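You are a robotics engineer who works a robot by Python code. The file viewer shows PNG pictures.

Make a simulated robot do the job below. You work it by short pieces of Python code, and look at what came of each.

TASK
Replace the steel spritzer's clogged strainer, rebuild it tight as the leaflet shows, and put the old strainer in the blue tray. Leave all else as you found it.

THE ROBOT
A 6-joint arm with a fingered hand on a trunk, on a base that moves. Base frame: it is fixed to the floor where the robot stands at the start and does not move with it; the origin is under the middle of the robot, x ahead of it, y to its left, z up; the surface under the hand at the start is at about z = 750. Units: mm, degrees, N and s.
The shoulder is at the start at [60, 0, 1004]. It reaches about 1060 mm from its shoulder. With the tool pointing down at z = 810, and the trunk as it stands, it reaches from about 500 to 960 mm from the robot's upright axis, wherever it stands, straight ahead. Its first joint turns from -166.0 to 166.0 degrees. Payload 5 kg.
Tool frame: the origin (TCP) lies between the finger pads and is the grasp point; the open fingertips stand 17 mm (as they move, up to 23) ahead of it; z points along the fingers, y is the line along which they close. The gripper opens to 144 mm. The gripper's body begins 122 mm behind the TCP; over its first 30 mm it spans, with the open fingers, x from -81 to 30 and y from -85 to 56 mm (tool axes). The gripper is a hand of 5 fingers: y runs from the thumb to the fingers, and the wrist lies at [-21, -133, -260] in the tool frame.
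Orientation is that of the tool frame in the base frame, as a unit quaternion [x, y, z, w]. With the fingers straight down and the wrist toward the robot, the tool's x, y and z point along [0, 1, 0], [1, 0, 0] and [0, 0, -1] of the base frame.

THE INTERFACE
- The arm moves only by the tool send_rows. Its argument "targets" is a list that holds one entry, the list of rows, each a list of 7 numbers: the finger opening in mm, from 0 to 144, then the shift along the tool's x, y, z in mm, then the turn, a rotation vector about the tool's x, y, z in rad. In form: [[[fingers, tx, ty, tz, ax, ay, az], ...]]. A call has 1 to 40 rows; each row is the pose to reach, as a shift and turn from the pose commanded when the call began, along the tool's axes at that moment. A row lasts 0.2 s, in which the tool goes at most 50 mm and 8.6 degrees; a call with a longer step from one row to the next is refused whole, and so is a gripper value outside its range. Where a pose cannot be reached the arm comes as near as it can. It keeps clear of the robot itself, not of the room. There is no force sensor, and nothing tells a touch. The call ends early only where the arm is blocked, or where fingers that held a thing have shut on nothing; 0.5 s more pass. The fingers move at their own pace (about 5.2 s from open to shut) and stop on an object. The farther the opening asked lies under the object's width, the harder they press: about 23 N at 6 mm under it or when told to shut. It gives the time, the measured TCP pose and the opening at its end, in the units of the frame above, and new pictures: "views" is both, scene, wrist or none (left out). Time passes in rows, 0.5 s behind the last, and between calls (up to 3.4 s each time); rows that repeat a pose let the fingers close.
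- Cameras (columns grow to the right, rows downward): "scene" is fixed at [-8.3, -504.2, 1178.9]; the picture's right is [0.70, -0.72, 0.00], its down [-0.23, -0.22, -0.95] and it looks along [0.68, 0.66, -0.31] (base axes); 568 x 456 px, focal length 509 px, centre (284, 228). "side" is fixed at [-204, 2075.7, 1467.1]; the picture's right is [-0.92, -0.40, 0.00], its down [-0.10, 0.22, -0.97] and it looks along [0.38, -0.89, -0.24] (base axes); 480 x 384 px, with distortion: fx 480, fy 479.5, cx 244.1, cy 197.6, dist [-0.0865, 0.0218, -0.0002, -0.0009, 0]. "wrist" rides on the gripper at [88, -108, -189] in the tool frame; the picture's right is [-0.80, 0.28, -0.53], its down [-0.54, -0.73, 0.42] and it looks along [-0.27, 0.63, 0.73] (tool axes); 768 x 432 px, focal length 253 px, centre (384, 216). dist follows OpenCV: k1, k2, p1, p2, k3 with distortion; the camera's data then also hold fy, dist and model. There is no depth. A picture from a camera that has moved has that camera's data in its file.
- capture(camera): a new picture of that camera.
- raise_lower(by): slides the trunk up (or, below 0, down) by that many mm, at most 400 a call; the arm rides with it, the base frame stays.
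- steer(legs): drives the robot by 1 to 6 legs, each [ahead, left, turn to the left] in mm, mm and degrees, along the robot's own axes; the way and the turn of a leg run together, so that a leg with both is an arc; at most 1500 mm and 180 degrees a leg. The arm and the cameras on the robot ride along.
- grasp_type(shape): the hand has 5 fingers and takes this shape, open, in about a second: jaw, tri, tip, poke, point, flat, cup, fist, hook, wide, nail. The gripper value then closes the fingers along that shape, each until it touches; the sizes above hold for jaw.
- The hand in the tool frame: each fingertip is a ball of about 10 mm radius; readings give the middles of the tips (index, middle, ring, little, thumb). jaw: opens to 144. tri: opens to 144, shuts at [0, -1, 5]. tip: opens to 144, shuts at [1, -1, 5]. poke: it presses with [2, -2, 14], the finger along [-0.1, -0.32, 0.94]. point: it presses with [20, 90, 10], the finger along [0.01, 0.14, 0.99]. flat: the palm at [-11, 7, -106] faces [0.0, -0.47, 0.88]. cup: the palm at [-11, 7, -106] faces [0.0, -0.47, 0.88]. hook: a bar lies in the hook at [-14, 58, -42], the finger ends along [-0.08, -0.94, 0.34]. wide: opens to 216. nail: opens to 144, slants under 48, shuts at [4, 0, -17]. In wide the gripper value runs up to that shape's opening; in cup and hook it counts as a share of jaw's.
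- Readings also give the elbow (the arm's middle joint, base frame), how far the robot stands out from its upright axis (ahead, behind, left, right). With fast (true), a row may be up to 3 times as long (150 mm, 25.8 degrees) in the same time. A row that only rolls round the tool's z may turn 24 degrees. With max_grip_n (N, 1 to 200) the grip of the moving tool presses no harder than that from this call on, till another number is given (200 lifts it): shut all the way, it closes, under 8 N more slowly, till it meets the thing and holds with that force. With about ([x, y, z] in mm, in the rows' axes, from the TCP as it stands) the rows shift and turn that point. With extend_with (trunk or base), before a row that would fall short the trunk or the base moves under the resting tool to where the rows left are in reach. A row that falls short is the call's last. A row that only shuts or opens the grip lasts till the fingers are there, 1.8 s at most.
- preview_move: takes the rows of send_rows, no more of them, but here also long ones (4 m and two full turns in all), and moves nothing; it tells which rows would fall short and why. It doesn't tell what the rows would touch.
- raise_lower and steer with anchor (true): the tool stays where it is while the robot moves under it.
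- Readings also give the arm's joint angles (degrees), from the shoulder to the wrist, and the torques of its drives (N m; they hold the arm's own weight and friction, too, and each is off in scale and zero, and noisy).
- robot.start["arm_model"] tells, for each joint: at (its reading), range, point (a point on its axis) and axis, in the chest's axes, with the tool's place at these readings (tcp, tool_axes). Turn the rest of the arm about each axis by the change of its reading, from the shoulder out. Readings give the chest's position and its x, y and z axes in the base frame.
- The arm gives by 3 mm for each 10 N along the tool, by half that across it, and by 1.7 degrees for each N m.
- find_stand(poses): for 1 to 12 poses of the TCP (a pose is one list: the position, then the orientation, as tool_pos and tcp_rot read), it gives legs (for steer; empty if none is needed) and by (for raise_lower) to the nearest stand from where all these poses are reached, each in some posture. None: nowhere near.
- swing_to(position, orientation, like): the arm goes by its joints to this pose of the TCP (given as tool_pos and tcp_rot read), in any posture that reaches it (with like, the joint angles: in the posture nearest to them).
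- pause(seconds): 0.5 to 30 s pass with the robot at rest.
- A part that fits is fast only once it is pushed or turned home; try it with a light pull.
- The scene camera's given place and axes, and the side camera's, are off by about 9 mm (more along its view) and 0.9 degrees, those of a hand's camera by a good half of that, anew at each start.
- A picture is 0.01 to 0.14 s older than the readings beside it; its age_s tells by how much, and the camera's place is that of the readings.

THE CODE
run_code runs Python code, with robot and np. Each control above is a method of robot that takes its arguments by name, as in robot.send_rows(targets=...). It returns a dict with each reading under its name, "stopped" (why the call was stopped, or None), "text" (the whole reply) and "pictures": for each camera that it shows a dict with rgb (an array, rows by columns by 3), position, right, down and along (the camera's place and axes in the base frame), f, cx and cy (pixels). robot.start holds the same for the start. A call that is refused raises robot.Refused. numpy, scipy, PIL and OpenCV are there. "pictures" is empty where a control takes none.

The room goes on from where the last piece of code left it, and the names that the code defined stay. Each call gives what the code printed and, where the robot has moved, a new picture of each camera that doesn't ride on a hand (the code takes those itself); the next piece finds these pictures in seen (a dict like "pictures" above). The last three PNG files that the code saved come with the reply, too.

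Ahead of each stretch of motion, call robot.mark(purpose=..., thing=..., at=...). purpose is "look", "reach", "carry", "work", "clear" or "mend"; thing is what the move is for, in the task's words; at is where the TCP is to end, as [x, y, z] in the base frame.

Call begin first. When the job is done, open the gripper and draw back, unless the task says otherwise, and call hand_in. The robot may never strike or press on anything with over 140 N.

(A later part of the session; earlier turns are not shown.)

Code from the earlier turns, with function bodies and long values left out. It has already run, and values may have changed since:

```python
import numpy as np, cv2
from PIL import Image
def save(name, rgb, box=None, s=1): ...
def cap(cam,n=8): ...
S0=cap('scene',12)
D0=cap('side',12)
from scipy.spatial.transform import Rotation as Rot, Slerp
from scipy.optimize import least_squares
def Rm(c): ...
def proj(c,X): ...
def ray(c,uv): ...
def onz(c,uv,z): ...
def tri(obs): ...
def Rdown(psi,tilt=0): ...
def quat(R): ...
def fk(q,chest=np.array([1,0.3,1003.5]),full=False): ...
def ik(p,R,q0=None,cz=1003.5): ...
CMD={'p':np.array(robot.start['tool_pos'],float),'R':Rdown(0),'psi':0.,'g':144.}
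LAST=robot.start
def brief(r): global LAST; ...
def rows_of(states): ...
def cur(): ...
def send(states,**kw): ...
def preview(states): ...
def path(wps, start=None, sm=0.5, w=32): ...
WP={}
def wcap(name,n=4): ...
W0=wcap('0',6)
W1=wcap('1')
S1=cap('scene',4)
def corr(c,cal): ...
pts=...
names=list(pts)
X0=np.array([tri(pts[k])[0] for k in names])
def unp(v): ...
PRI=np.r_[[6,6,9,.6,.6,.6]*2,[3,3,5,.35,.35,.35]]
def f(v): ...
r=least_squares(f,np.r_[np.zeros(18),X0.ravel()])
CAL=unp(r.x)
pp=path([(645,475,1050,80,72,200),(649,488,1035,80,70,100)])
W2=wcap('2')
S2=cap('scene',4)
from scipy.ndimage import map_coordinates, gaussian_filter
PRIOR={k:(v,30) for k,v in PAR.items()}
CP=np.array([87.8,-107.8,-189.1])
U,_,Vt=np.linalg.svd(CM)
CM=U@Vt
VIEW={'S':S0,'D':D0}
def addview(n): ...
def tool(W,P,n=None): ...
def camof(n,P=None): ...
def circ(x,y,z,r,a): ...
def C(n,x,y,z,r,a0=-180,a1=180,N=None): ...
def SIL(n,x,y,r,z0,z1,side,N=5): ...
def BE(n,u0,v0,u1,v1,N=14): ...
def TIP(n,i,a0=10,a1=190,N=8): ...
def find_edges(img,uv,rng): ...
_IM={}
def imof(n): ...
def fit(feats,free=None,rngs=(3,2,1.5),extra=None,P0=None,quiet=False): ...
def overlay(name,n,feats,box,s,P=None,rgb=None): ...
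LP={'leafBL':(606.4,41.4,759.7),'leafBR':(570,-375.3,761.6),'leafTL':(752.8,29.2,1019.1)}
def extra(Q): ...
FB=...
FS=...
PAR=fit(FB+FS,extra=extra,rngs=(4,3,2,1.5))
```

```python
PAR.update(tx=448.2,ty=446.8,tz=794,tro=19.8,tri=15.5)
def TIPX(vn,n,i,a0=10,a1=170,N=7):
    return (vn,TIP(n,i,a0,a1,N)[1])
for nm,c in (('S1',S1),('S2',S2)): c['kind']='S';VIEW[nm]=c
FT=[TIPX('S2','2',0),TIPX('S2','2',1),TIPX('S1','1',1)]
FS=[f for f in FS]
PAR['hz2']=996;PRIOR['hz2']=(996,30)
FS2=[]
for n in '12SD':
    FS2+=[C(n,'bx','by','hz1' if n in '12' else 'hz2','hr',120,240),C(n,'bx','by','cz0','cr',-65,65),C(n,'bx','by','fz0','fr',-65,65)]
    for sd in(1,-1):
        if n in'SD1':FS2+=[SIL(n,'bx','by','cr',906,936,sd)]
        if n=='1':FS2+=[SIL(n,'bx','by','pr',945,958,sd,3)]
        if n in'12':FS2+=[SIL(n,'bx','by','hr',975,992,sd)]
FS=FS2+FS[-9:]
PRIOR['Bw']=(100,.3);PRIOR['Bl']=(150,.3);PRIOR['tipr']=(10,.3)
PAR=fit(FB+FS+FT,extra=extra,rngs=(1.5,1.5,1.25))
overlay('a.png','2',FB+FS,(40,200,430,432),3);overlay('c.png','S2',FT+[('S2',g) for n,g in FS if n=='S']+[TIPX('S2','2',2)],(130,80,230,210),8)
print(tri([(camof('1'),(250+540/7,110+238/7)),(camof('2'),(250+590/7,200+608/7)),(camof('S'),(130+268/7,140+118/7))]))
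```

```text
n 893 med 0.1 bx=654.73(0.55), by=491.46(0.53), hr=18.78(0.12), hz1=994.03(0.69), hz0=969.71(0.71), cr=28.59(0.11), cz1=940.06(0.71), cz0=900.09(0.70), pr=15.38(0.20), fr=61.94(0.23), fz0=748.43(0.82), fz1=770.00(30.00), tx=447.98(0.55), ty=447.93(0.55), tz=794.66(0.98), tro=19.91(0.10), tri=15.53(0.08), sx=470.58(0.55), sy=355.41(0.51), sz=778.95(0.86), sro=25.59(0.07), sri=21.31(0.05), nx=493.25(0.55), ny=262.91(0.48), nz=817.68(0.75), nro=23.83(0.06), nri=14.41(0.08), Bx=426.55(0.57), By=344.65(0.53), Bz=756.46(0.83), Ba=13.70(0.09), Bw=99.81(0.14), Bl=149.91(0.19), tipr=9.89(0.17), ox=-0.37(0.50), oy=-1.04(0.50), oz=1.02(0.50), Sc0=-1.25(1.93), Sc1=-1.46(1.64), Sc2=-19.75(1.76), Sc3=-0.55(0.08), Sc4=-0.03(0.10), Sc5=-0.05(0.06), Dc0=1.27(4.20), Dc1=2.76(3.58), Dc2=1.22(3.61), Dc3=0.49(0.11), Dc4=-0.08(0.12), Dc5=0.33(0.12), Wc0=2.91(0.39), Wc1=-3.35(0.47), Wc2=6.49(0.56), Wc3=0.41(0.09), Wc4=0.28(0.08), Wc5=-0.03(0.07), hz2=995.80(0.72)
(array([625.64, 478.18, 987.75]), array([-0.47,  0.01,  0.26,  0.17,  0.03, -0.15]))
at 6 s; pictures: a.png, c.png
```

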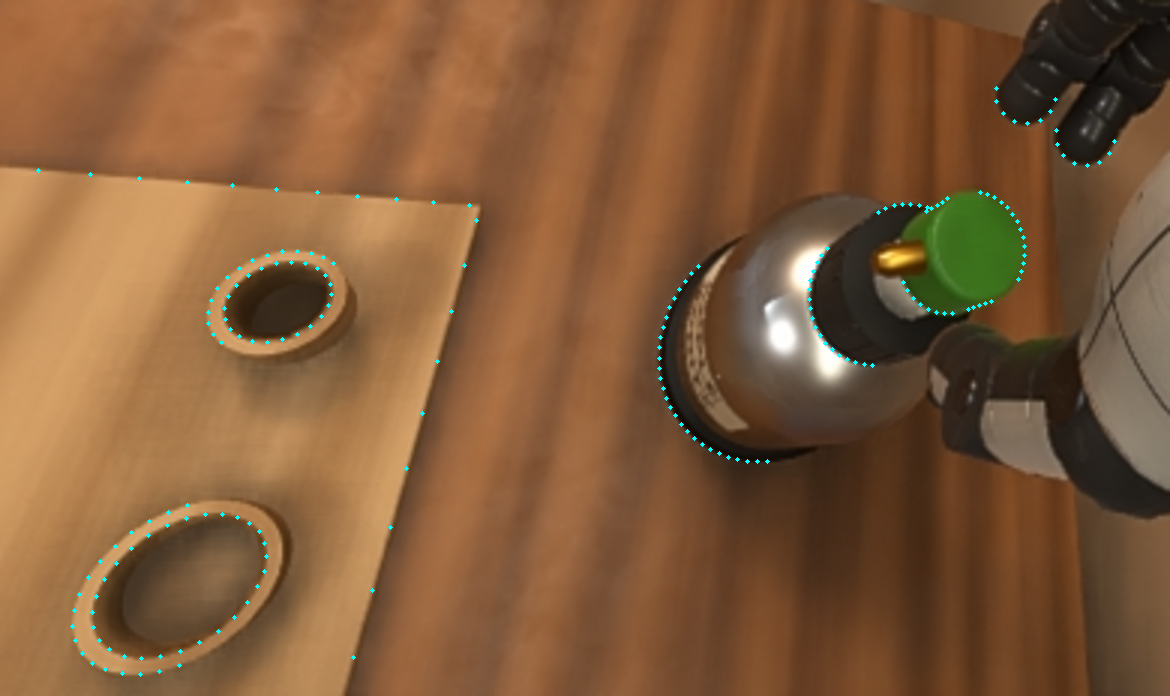

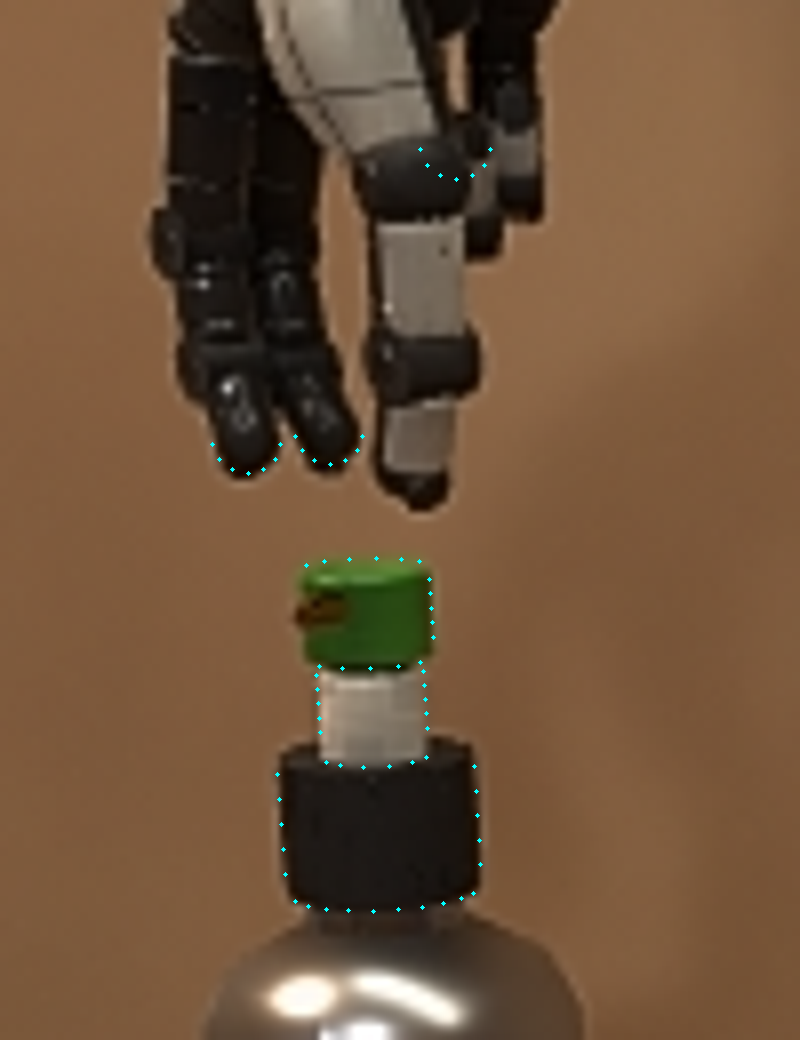

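```python
o=np.array([PAR['ox'],PAR['oy'],PAR['oz']]);CMD['p']=CMD['p']+o
for W in WP.values(): W['cp']=W['cp']+o
PAR.update(ox=0,oy=0,oz=0)
B=np.array([654.7,491.5])
def at(xy,z,psi,g,v=None,dy=1.3,dx=0):
    R=Rdown(psi);p=np.r_[xy[0],xy[1],z]-R@np.array([dx,dy,0]);s=[*p,psi,g]
    return s+[v] if v else s
def grip(g,n=1,**kw):
    s=cur();s[4]=g;return [s]*n
pp=list(path([at(B,1012,80,58,70),at(B,986.5,80,54,50)]))
pp+=[at(B,986.5,80,24)]*2
send(pp)
W3=wcap('3');S3=cap('scene',4)
save('a.png',W3['rgb'],(290,200,450,340),7)
save('b.png',S3['rgb'],(130,100,230,270),7)
```

```text
t 9.5 stop None pos [656.6, 488.9, 985.0] err [ 2.13 -1.32 -1.5 ] rerr [-0.32  0.26  0.02] g 31.6
  tips [[11.9, 25.1, 4.4], [-12.1, 24.0, 4.7], [-35.4, -9.0, -88.9], [-52.3, -9.0, -97.2], [-0.3, -25.2, 3.9]]
  q [-30.8, 45.2, 0.0, 47.1, 8.5, 76.6, -78.2] tq [-1.05, -27.29, 0.9, -19.17, 2.87, -0.03, 0.29] chest [1.1, 0.9, 1003.9]
at 9 s; pictures: scene, side, a.png, b.png
```

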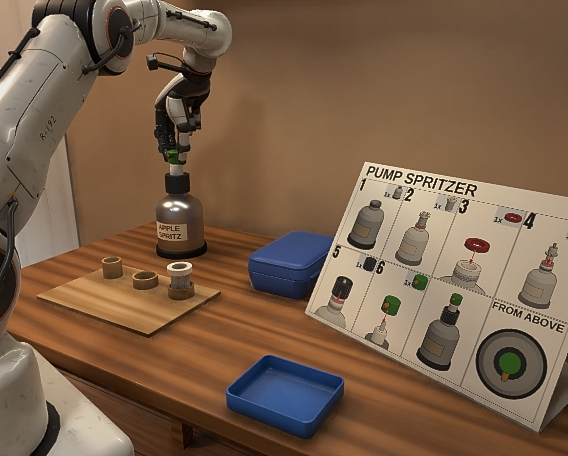

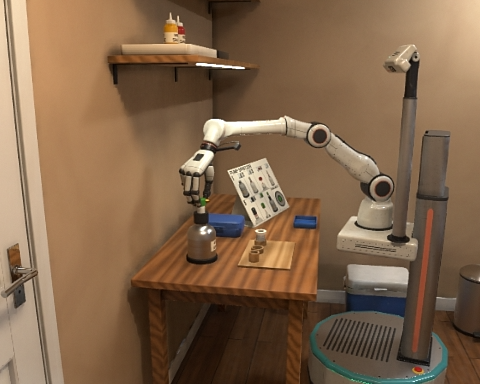

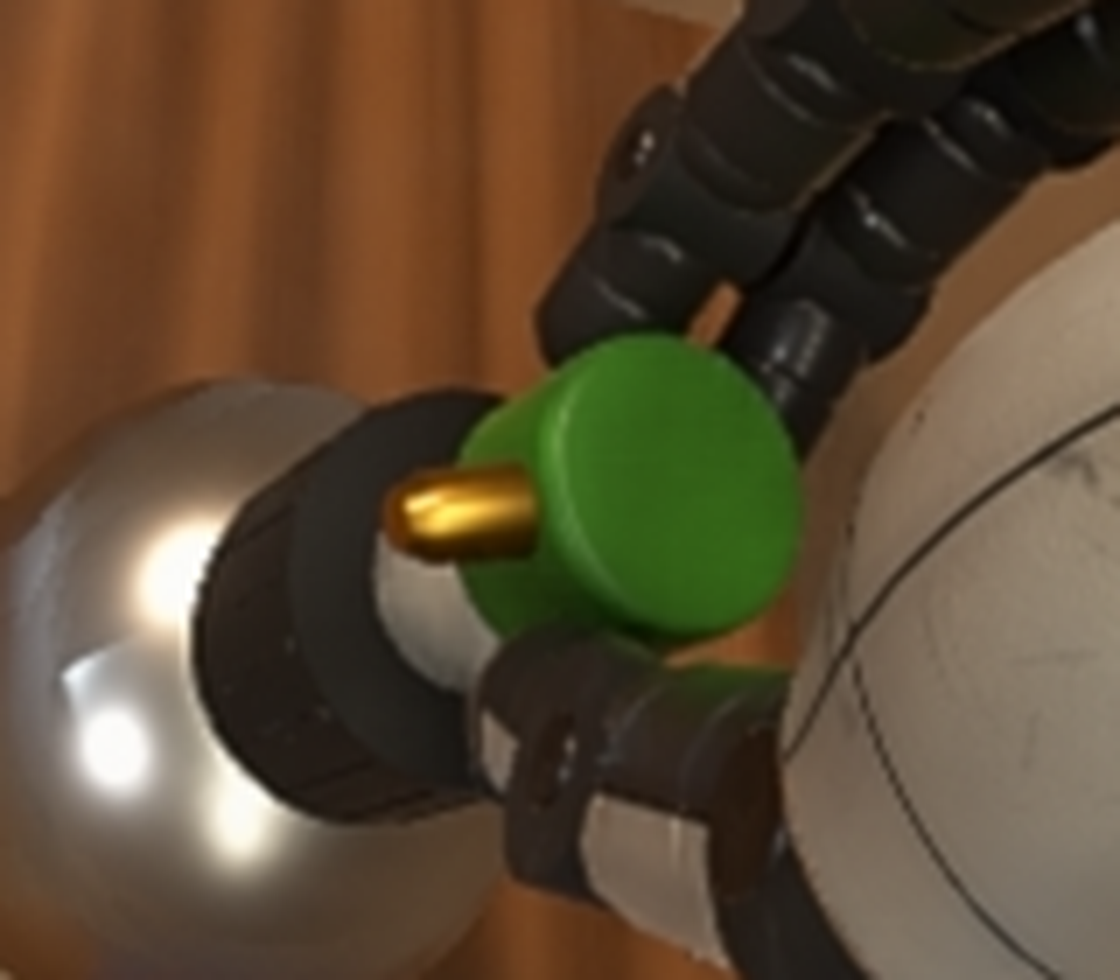

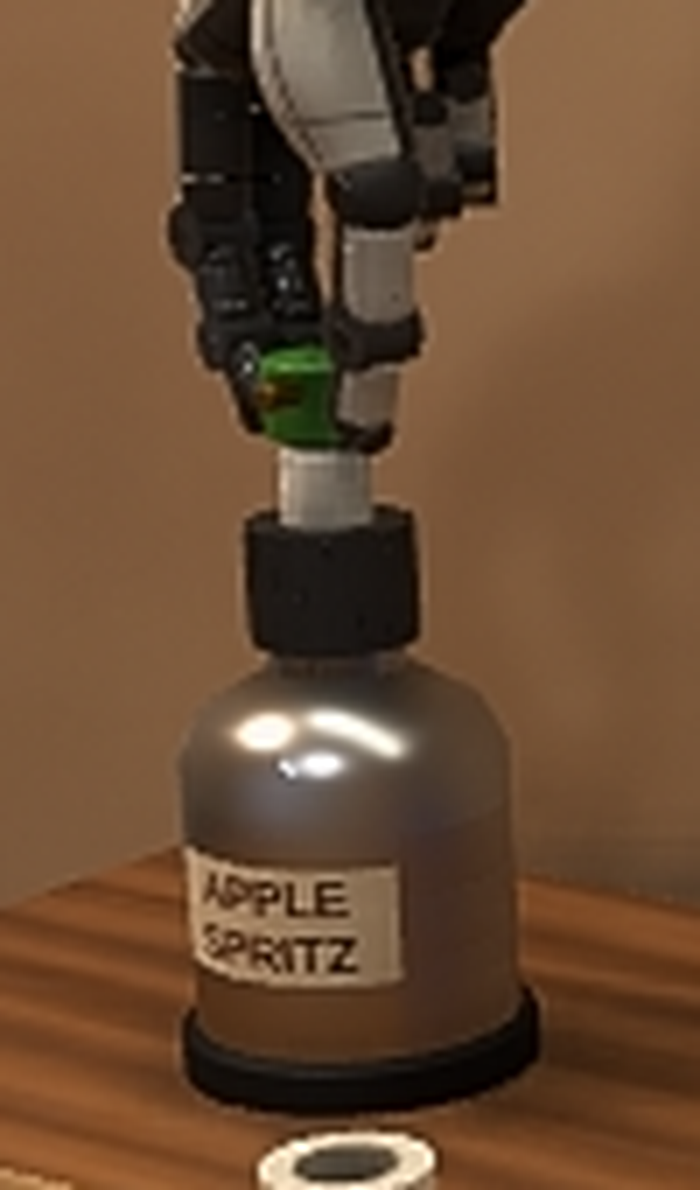

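```python
def pnp(n,feats,sp=2.,sr=.3,rngs=(3,2,1.5),more=()):
    for i in range(6): PAR.setdefault(f'v{n}_{i}',0);PRIOR[f'v{n}_{i}']=(0,sp if i<3 else sr)
    fr=[f'v{n}_{i}' for i in range(6)]+list(more)
    P=fit(feats,free=fr,rngs=rngs);PAR.update({k:P[k] for k in fr});print(' view',n,np.array([P[k] for k in fr[:6]]),'tool',tool(WP[n],PAR,n)[0])
F3=[C('3','bx','by','hz1','hr',110,250),C('3','bx','by','cz0','cr',-65,65),C('3','bx','by','fz0','fr',-65,65),BE('3',1,-.95,1,.95,30),BE('3',-.95,1,.95,1),C('3','tx','ty','tz','tri')]
pnp('3',F3)
robot.mark(purpose='work',thing="spritzer's green head",at=[654.5,490.2,1022])
send(path([at(B,997,80,24,14),at(B,1022,80,24,35)]))
W4=wcap('4');S4=cap('scene',4)
save('a.png',W4['rgb'],(270,200,450,360),6)
save('b.png',S4['rgb'],(130,100,230,270),7)
```

```text
n 125 med 0.1 
 view 3 [ 1.2  -0.7  -2.28  0.01  0.05  0.03] tool [655.68 489.52 984.22]
t 11.8 stop None pos [655.9, 489.7, 1020.7] err [ 1.43 -0.52 -1.3 ] rerr [-0.33  0.14  0.02] g 30.7
  tips [[11.9, 25.1, 4.4], [-12.9, 23.1, 5.0], [-34.6, -7.2, -93.1], [-52.9, -7.0, -99.7], [-0.3, -25.2, 3.9]]
  q [-30.9, 45.9, 0.0, 41.0, 5.3, 82.5, -77.4] tq [1.33, -27.33, 0.38, -18.83, 2.43, -0.22, 0.07] chest [1.0, 1.0, 1003.9]
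at 12 s; pictures: scene, side, a.png, b.png
```

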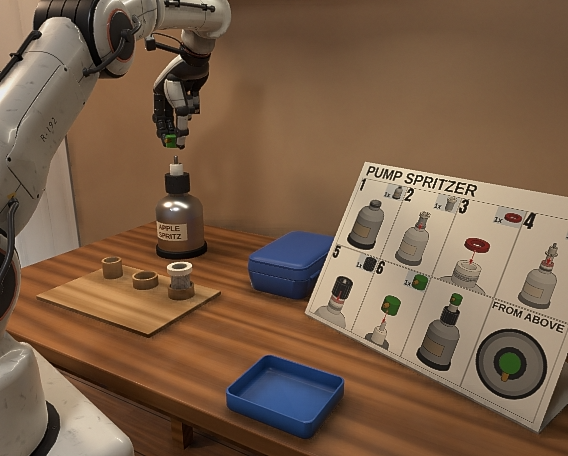

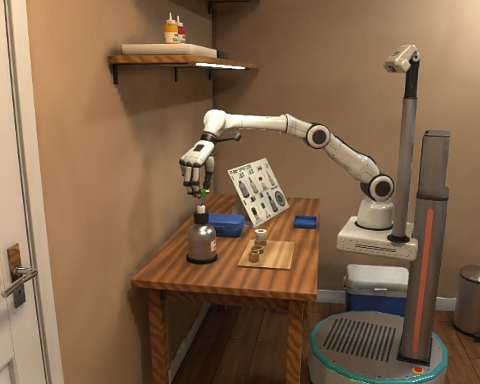

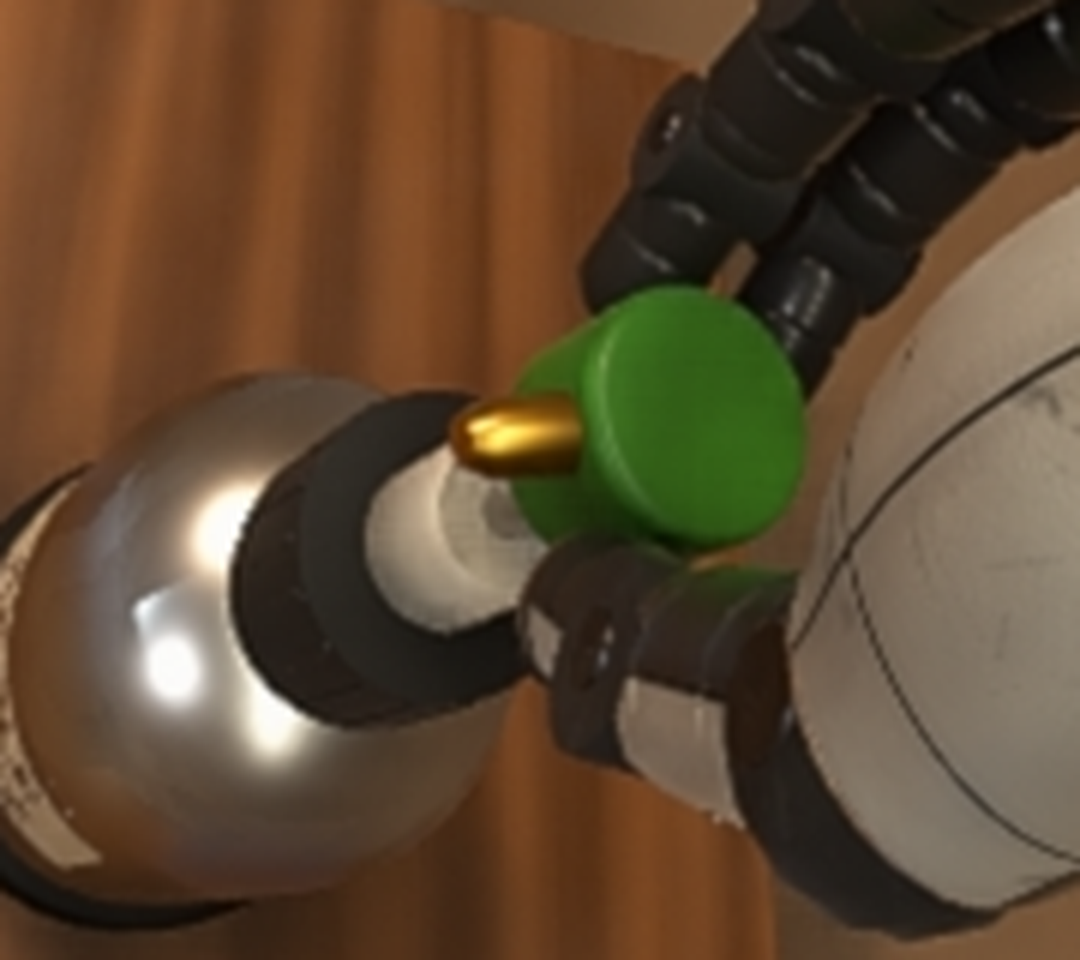

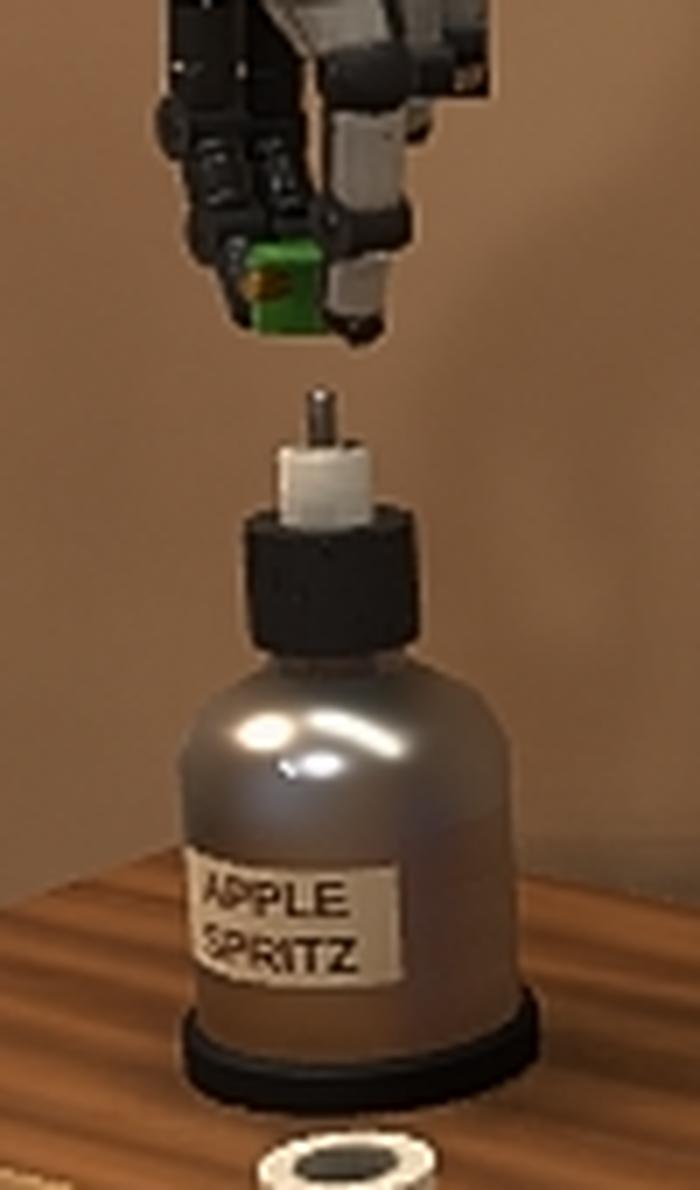

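```python
def OR(P,o): return Rot.from_rotvec(np.radians([P[o+'a'],P[o+'b'],0])).as_matrix()
def OP(P,o): return np.array([P[o+'x'],P[o+'y'],P[o+'z']])
def val(P,k): return P[k] if isinstance(k,str) else k
def OC(n,o,h,r,a0=-180,a1=180,N=None):
    c=camof(n);d=c['position']-OP(PAR,o);az=np.arctan2(d[1],d[0]);rp=val(PAR,r)*c['f']/np.linalg.norm(d)
    N=N or int(max(4,min(40,np.radians(a1-a0)*rp/2)));a=az+np.radians(np.linspace(a0,a1,N))
    return (n,lambda P,c:circ(0,0,val(P,h),val(P,r),a)@OR(P,o).T+OP(P,o))
def OS(n,o,r,h0,h1,side,N=5):
    def g(P,c):
        R=OR(P,o);d=(R.T@(c['position']-OP(P,o)))[:2];rr=val(P,r);a=np.arctan2(d[1],d[0])+side*np.arccos(rr/np.linalg.norm(d))
        return np.c_[np.full(N,rr*np.cos(a)),np.full(N,rr*np.sin(a)),np.linspace(h0,h1,N)]@R.T+OP(P,o)
    return (n,g)
def setobj(o,p,sp=5,sa=5,sz=None):
    for k,v,s in zip('xyzab',list(p)+[0,0],[sp,sp,sz or sp,sa,sa]):PAR[o+k]=v;PRIOR[o+k]=(v,s)
    return [o+k for k in 'xyzab']
def scap(n,k=4):
    c=cap('scene',k);c['kind']='S';VIEW['S'+n]=c;c=cap('side',k);c['kind']='D';VIEW['D'+n]=c
S4['kind']='S';VIEW['S4']=S4
F4=[C('4','bx','by','cz0','cr',-65,65),C('4','bx','by','cz1','pr',-65,65),C('4','bx','by','fz0','fr',-65,65),BE('4',1,-.95,1,.95,30),BE('4',-.95,1,.95,1),C('4','tx','ty','tz','tri'),C('4','sx','sy','sz','sri')]
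pnp('4',F4)
fr=setobj('H_',[654.7,491.5,1005])
FH=[OC('4','H_',24.3,18.8,100,290),OS('4','H_',18.8,3,22,-1),OC('4','H_',0,18.8,5,35),OC('S4','H_',0,18.8,-70,10),OC('S4','H_',26,18.8,180,250),OS('S4','H_',18.8,2,10,-1,3)]
PAR=fit(FH,fr);overlay('a.png','4',FH,(320,210,430,320),8)
HP=np.array([358,436.])
pp=path([at([600,482],1020,80,24,160),at(HP+[25,5],880,80,24,260),at(HP,815,80,24,180),at(HP,781,80,24,70),at(HP,773,80,24,20)])
preview(pp)
robot.mark(purpose='carry',thing="spritzer's green head",at=[358,435,773])
send(pp)
W5=wcap('5');scap('5')
save('w.png',W5['rgb'],s=2)
save('b.png',VIEW['S5']['rgb'],(20,220,140,320),8)
```

```text
n 143 med 0.1 
 view 4 [-0.26 -0.6  -1.7  -0.07 -0.03 -0.03] tool [ 654.22  489.62 1020.3 ]
n 52 med 0.19 H_x=653.02(0.26), H_y=491.20(0.28), H_z=1006.33(0.35), H_a=-0.20(1.05), H_b=-1.09(1.11)
every row is in reach
fingertips at the last pose, as now bent (base frame): [[350.0, 462.0, 768.0], [374.0, 456.0, 768.0], [391.0, 422.0, 866.0], [409.0, 419.0, 873.0], [353.0, 411.0, 769.0]]
Traceback (most recent call last):
  File "code12", line 29, in <module>
    send(pp)
    ~~~~^^^^
  File "code5", line 20, in send
    r=robot.send_rows(targets=[rows_of(states)],**kw)
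Refused: row 5 steps farther than a row can; nothing moved
at 12 s; pictures: scene, side, a.png
```

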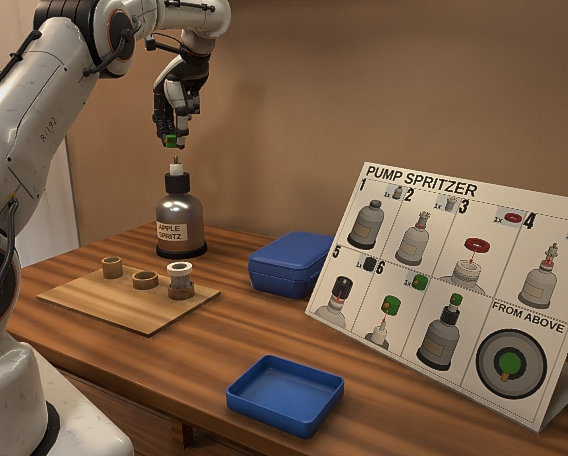

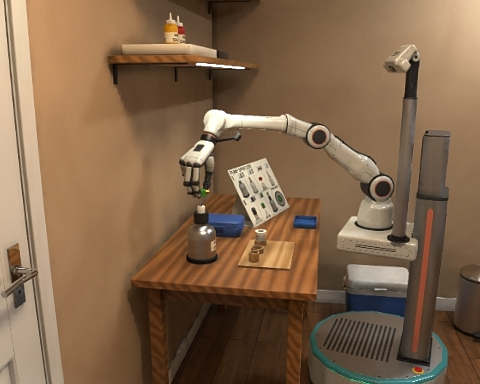

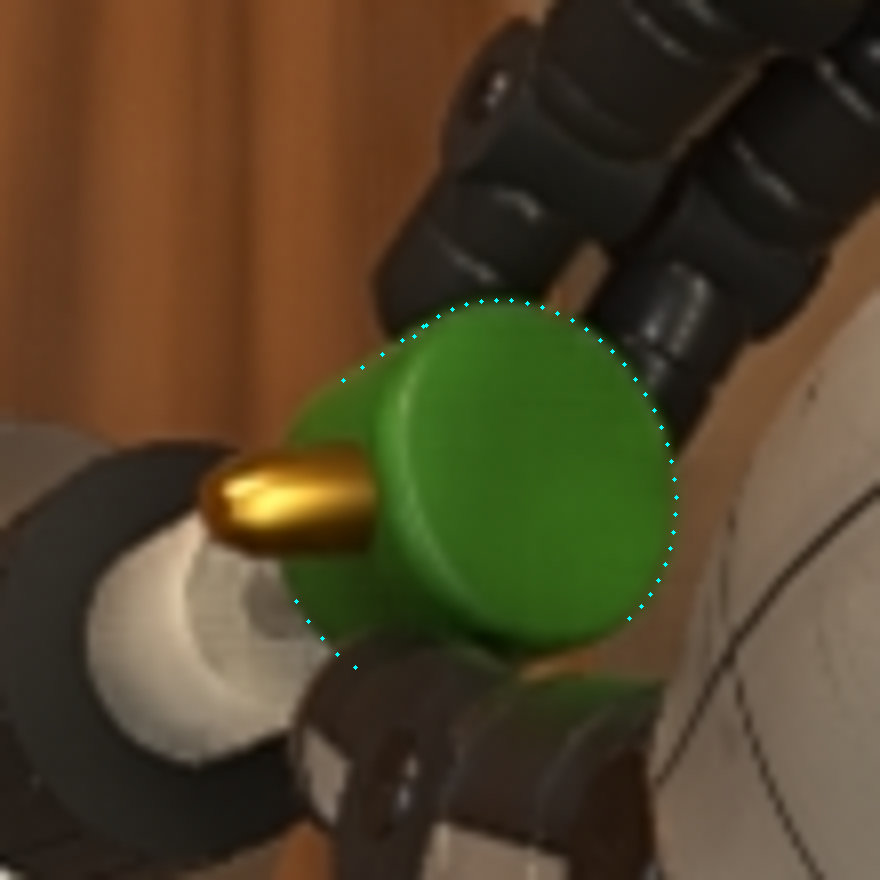

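```python
pp=path([at([600,482],1020,80,24,160),at(HP+[25,5],880,80,24,230),at(HP,815,80,24,180),at(HP,781,80,24,70),at(HP,772.5,80,24,20)])
robot.mark(purpose='carry',thing="spritzer's green head",at=[358,435,772.5])
send(pp)
W5=wcap('5');scap('5')
def FBOARD(n,which='ts'):
    F=[BE(n,1,-.95,1,.95,24),BE(n,-.95,1,.95,1,20),BE(n,-1,-.95,-1,.95,24),BE(n,-.95,-1,.95,-1)]
    if 't' in which:F+=[C(n,'tx','ty','tz','tri')]
    if 's' in which:F+=[C(n,'sx','sy','sz','sri')]
    return F
overlay('w.png','5',FBOARD('5'),(0,0,768,432),2)
save('b.png',VIEW['S5']['rgb'],(20,220,140,320),8)
```

```text
t 15.4 stop None pos [356.4, 434.4, 775.3] err [-1.37 -0.32  2.8 ] rerr [0.24 0.09 0.13] g 29.7
  tips [[13.0, 25.1, 4.9], [-12.8, 23.2, 4.8], [-34.2, -6.0, -93.3], [-52.9, -7.0, -99.7], [-0.3, -25.2, 3.9]]
  q [-45.2, 15.8, 0.0, 125.8, 66.4, 24.6, -106.7] tq [0.57, -13.47, 0.75, -10.95, 0.46, 0.1, -0.04] chest [-0.3, 1.9, 1003.9]
at 15 s; pictures: scene, side, w.png, b.png
```

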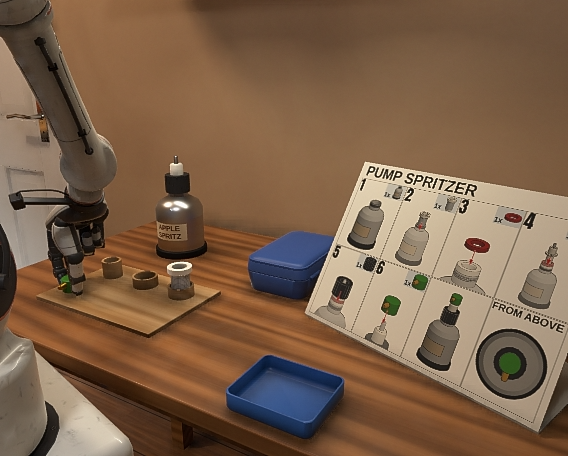

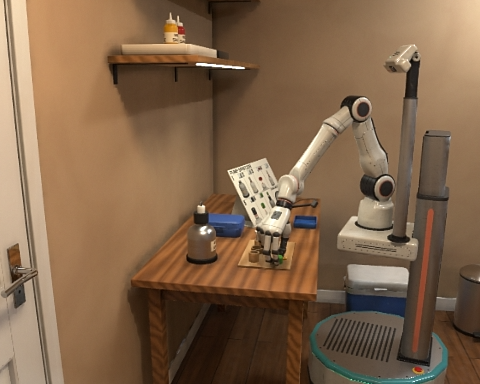

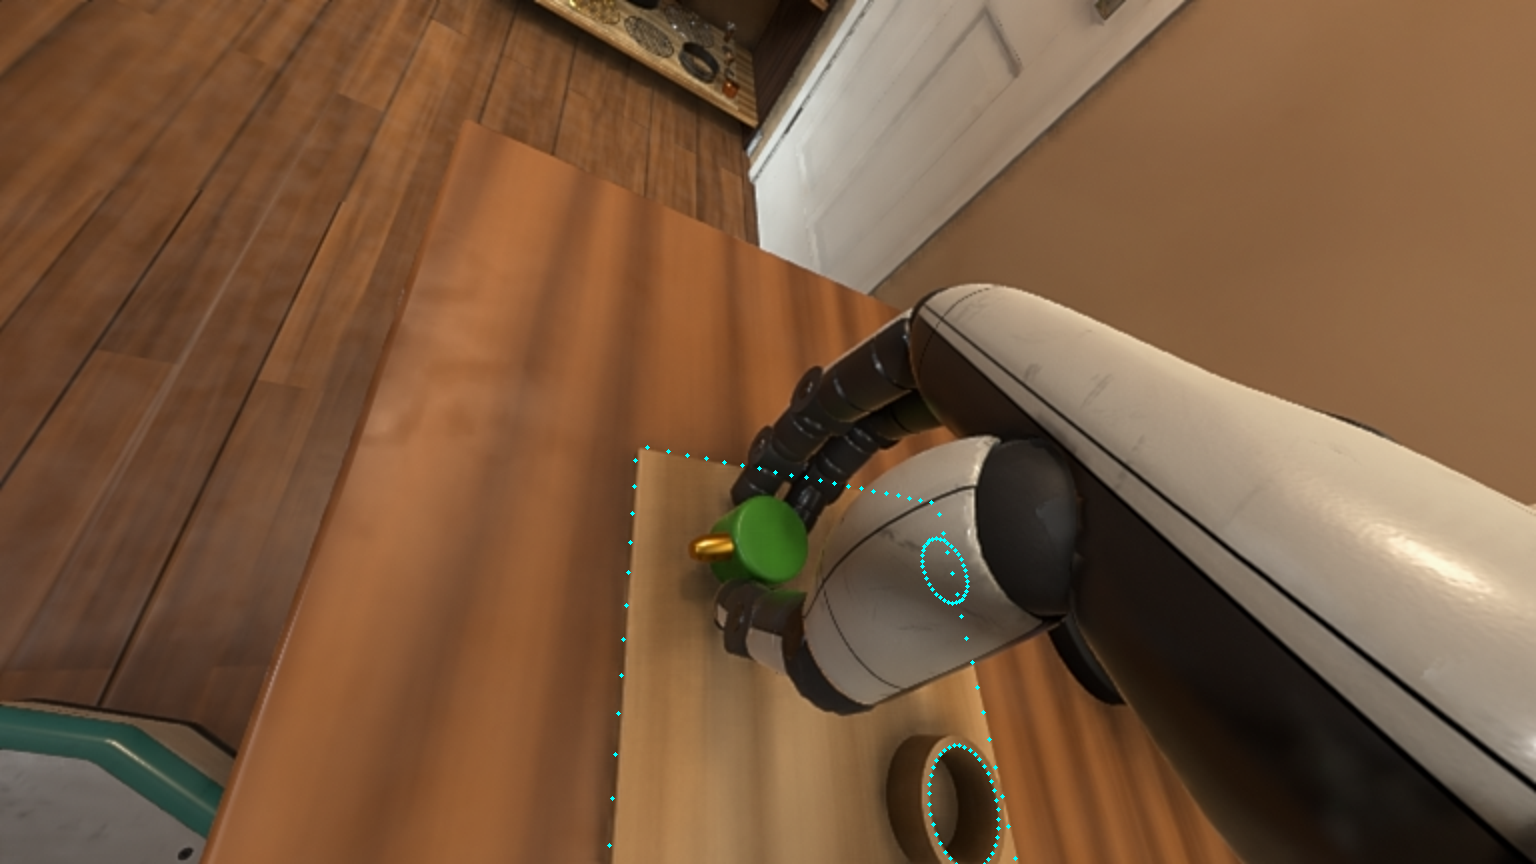

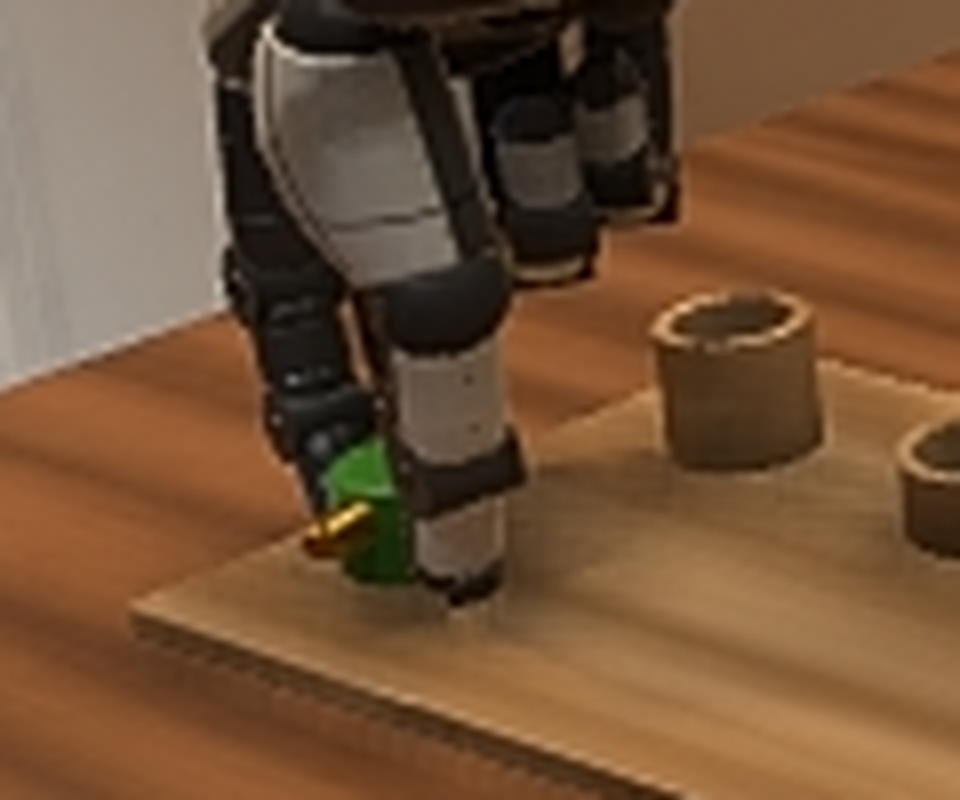

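```python
F5=[BE('5',-1,-.95,-1,.95,24),BE('5',-.95,1,-.5,1,8),C('5','sx','sy','sz','sri'),C('5','sx','sy','sz','sro')]
pnp('5',F5)
fr=setobj('H_',[356,436,759])
def FHEAD(n): return [OC(n,'H_',24.3,18.8,100,290),OS(n,'H_',18.8,3,22,-1),OC(n,'H_',0,18.8,5,25),OC('S'+n,'H_',0,18.8,-70,-10),OC('S'+n,'H_',25.5,18.8,200,250),OC('D'+n,'H_',0,18.8,20,70)]
PAR=fit(FHEAD('5'),fr)
overlay('a.png','S5',FHEAD('5')+[TIPX('S5','5',4)],(45,260,100,310),14)
overlay('b.png','D5',FHEAD('5')+[TIPX('D5','5',0),TIPX('D5','5',1)],(255,235,300,275),16)
```

```text
n 78 med 0.1 
 view 5 [-1.6   0.11  1.54  0.    0.09  0.  ] tool [356.17 434.83 774.04]
n 53 med 0.18 H_x=355.17(0.32), H_y=435.40(0.32), H_z=760.61(0.37), H_a=-0.69(1.22), H_b=-4.22(1.30)
at 15 s; pictures: a.png, b.png
```

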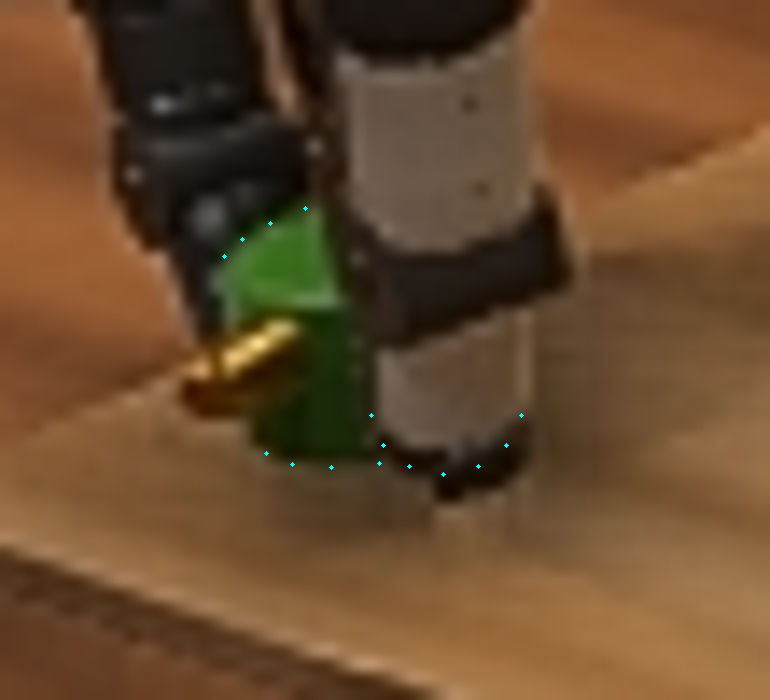

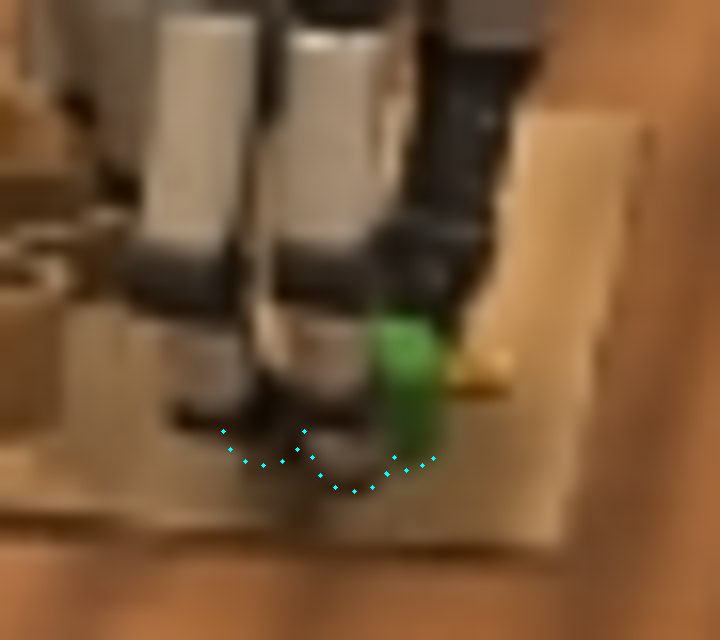

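```python
def sim(states,step=3):
    q=np.array(LAST['joint angles']);mx=0
    for i,s in enumerate(states):
        q2,e=ik(np.array(s[:3]),Rdown(s[3]),q,cz=LAST['chest position'][2]);d=abs(q2-q).max();mx=max(mx,d);q=q2
        if i%step==0 or e>1 or i==len(states)-1:print(i,np.array(s).round(0),q.round(0),round(e,1),round(d,1))
    print('rows',len(states),'max joint step',mx)
c=camof('2');print('table far edge',onz(c,(390,230),749),onz(c,(402,425),749),'wall',onz(c,(315,196),0))
HP=np.array([357,436.])
rel=[at([358,436],770.5,80,24),at([358,436],770.5,80,52)]
pp=rel+list(path([at(HP,820,80,62,110),at([450,450],950,68,76,220),at([590,480],1022,30,76,220),at(B,1018,0,76,200),at(B,960,-30,76,120),at(B,927,-30,74,60)],start=rel[-1],w=40))
sim(pp);preview(pp)
```

```text
table far edge [807.41 732.75 749.  ] [893.4  358.31 749.  ] wall [ 704.39 1247.6     0.  ]
0 [358. 435. 770.  80.  24.] [ -45.   17.    0.  126.   68.   24. -108.] 0.0 2.0
3 [357. 435. 788.  80.  55.] [ -46.   15.    0.  125.   62.   25. -102.] 0.0 4.5
6 [392. 440. 870.  75.  67.] [-44.   9.   0. 119.  36.  31. -75.] 0.0 10.2
9 [469. 453. 959.  62.  76.] [-42.  10.   0. 104.  13.  39. -46.] 0.0 10.9
12 [ 555.  472. 1004.   39.   76.] [-43.  17.   0.  87. -15.  45.  -7.] 0.0 12.1
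15 [ 619.  485. 1020.   16.   76.] [-44.  28.   0.  70. -38.  59.  22.] 0.0 8.4
18 [ 653.  492. 1004.   -7.   76.] [-47.  40.   0.  54. -54.  78.  40.] 0.0 6.4
21 [654. 492. 960. -28.  76.] [-49.  51.   0.  42. -66.  96.  52.] 0.0 4.6
24 [654. 492. 929. -30.  74.] [-49.  52.   0.  44. -65.  94.  56.] 0.0 1.0
25 [654. 492. 927. -30.  74.] [-49.  52.   0.  44. -65.  94.  57.] 0.0 0.4
rows 26 max joint step 13.628078745490065
every row is in reach
fingertips at the last pose, as now bent (base frame): [[682.0, 491.0, 922.0], [667.0, 471.0, 922.0], [631.0, 465.0, 1020.0], [621.0, 450.0, 1027.0], [632.0, 505.0, 923.0]]
at 15 s; pictures: scene, side
```

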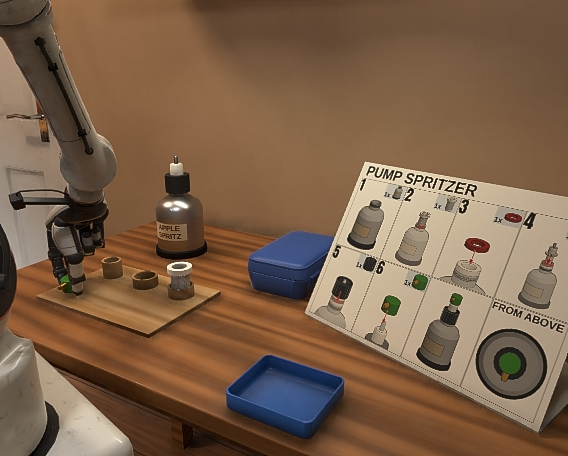

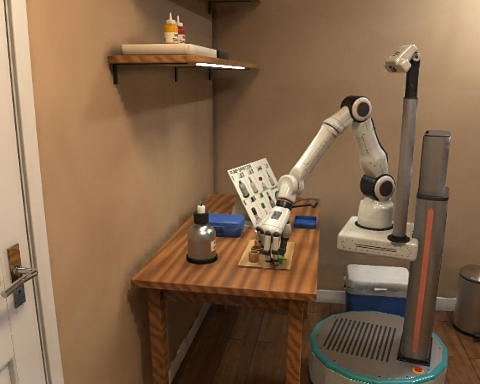

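```python
robot.mark(purpose='clear',thing="spritzer's green head",at=[357,435,812])
send(rel+list(path([at(HP,812,80,62,100)],start=rel[-1],sm=.4)))
wcap('6');scap('6')
robot.mark(purpose='reach',thing="spritzer's black collar",at=[654,492,928])
pp=path([at([440,448],945,68,76,220),at([590,480],1024,25,76,220),at(B,1020,-8,76,200),at(B,965,-30,76,120),at(B,928,-30,74,60)],w=40)
send(pp)
wcap('7');scap('7')
save('a.png',WP['6']['rgb'],(270,200,450,360),5)
F7=[C('7','bx','by','cz0','cr',-65,25),C('7','bx','by','cz1','pr',-65,65),C('7','bx','by','fz0','fr',-65,65)]
overlay('w.png','7',F7+FBOARD('7'),(0,0,768,432),2)
save('b.png',VIEW['S7']['rgb'],(130,100,230,270),7)
```

```text
t 18.3 stop None pos [355.2, 435.0, 813.3] err [-1.57  0.28  1.3 ] rerr [-0.23  0.02  0.02] g 59.9
  tips [[11.8, 41.4, 5.7], [-12.6, 40.7, 6.4], [-35.8, -10.1, -79.1], [-52.2, -12.5, -88.9], [0.6, -42.3, 3.4]]
  q [-45.6, 11.2, 0.0, 125.0, 53.3, 26.7, -93.5] tq [1.44, -15.47, 0.91, -15.74, 0.95, 0.43, 0.22] chest [-0.1, 2.3, 1003.7]
t 23.1 stop None pos [651.4, 490.9, 928.0] err [-2.17 -1.25  0.  ] rerr [-0.11  0.2   0.26] g 74.8
  tips [[11.5, 46.9, 6.8], [-12.2, 47.1, 6.2], [-35.8, -10.1, -79.1], [-52.2, -12.5, -88.9], [0.2, -49.5, 3.9]]
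  q [-49.1, 50.7, 0.0, 45.5, -65.0, 93.7, 56.8] tq [1.32, -27.34, 1.48, -18.32, -3.23, -1.06, 0.06] chest [1.4, 2.3, 1003.7]
at 23 s; pictures: scene, side, a.png, w.png, b.png
```

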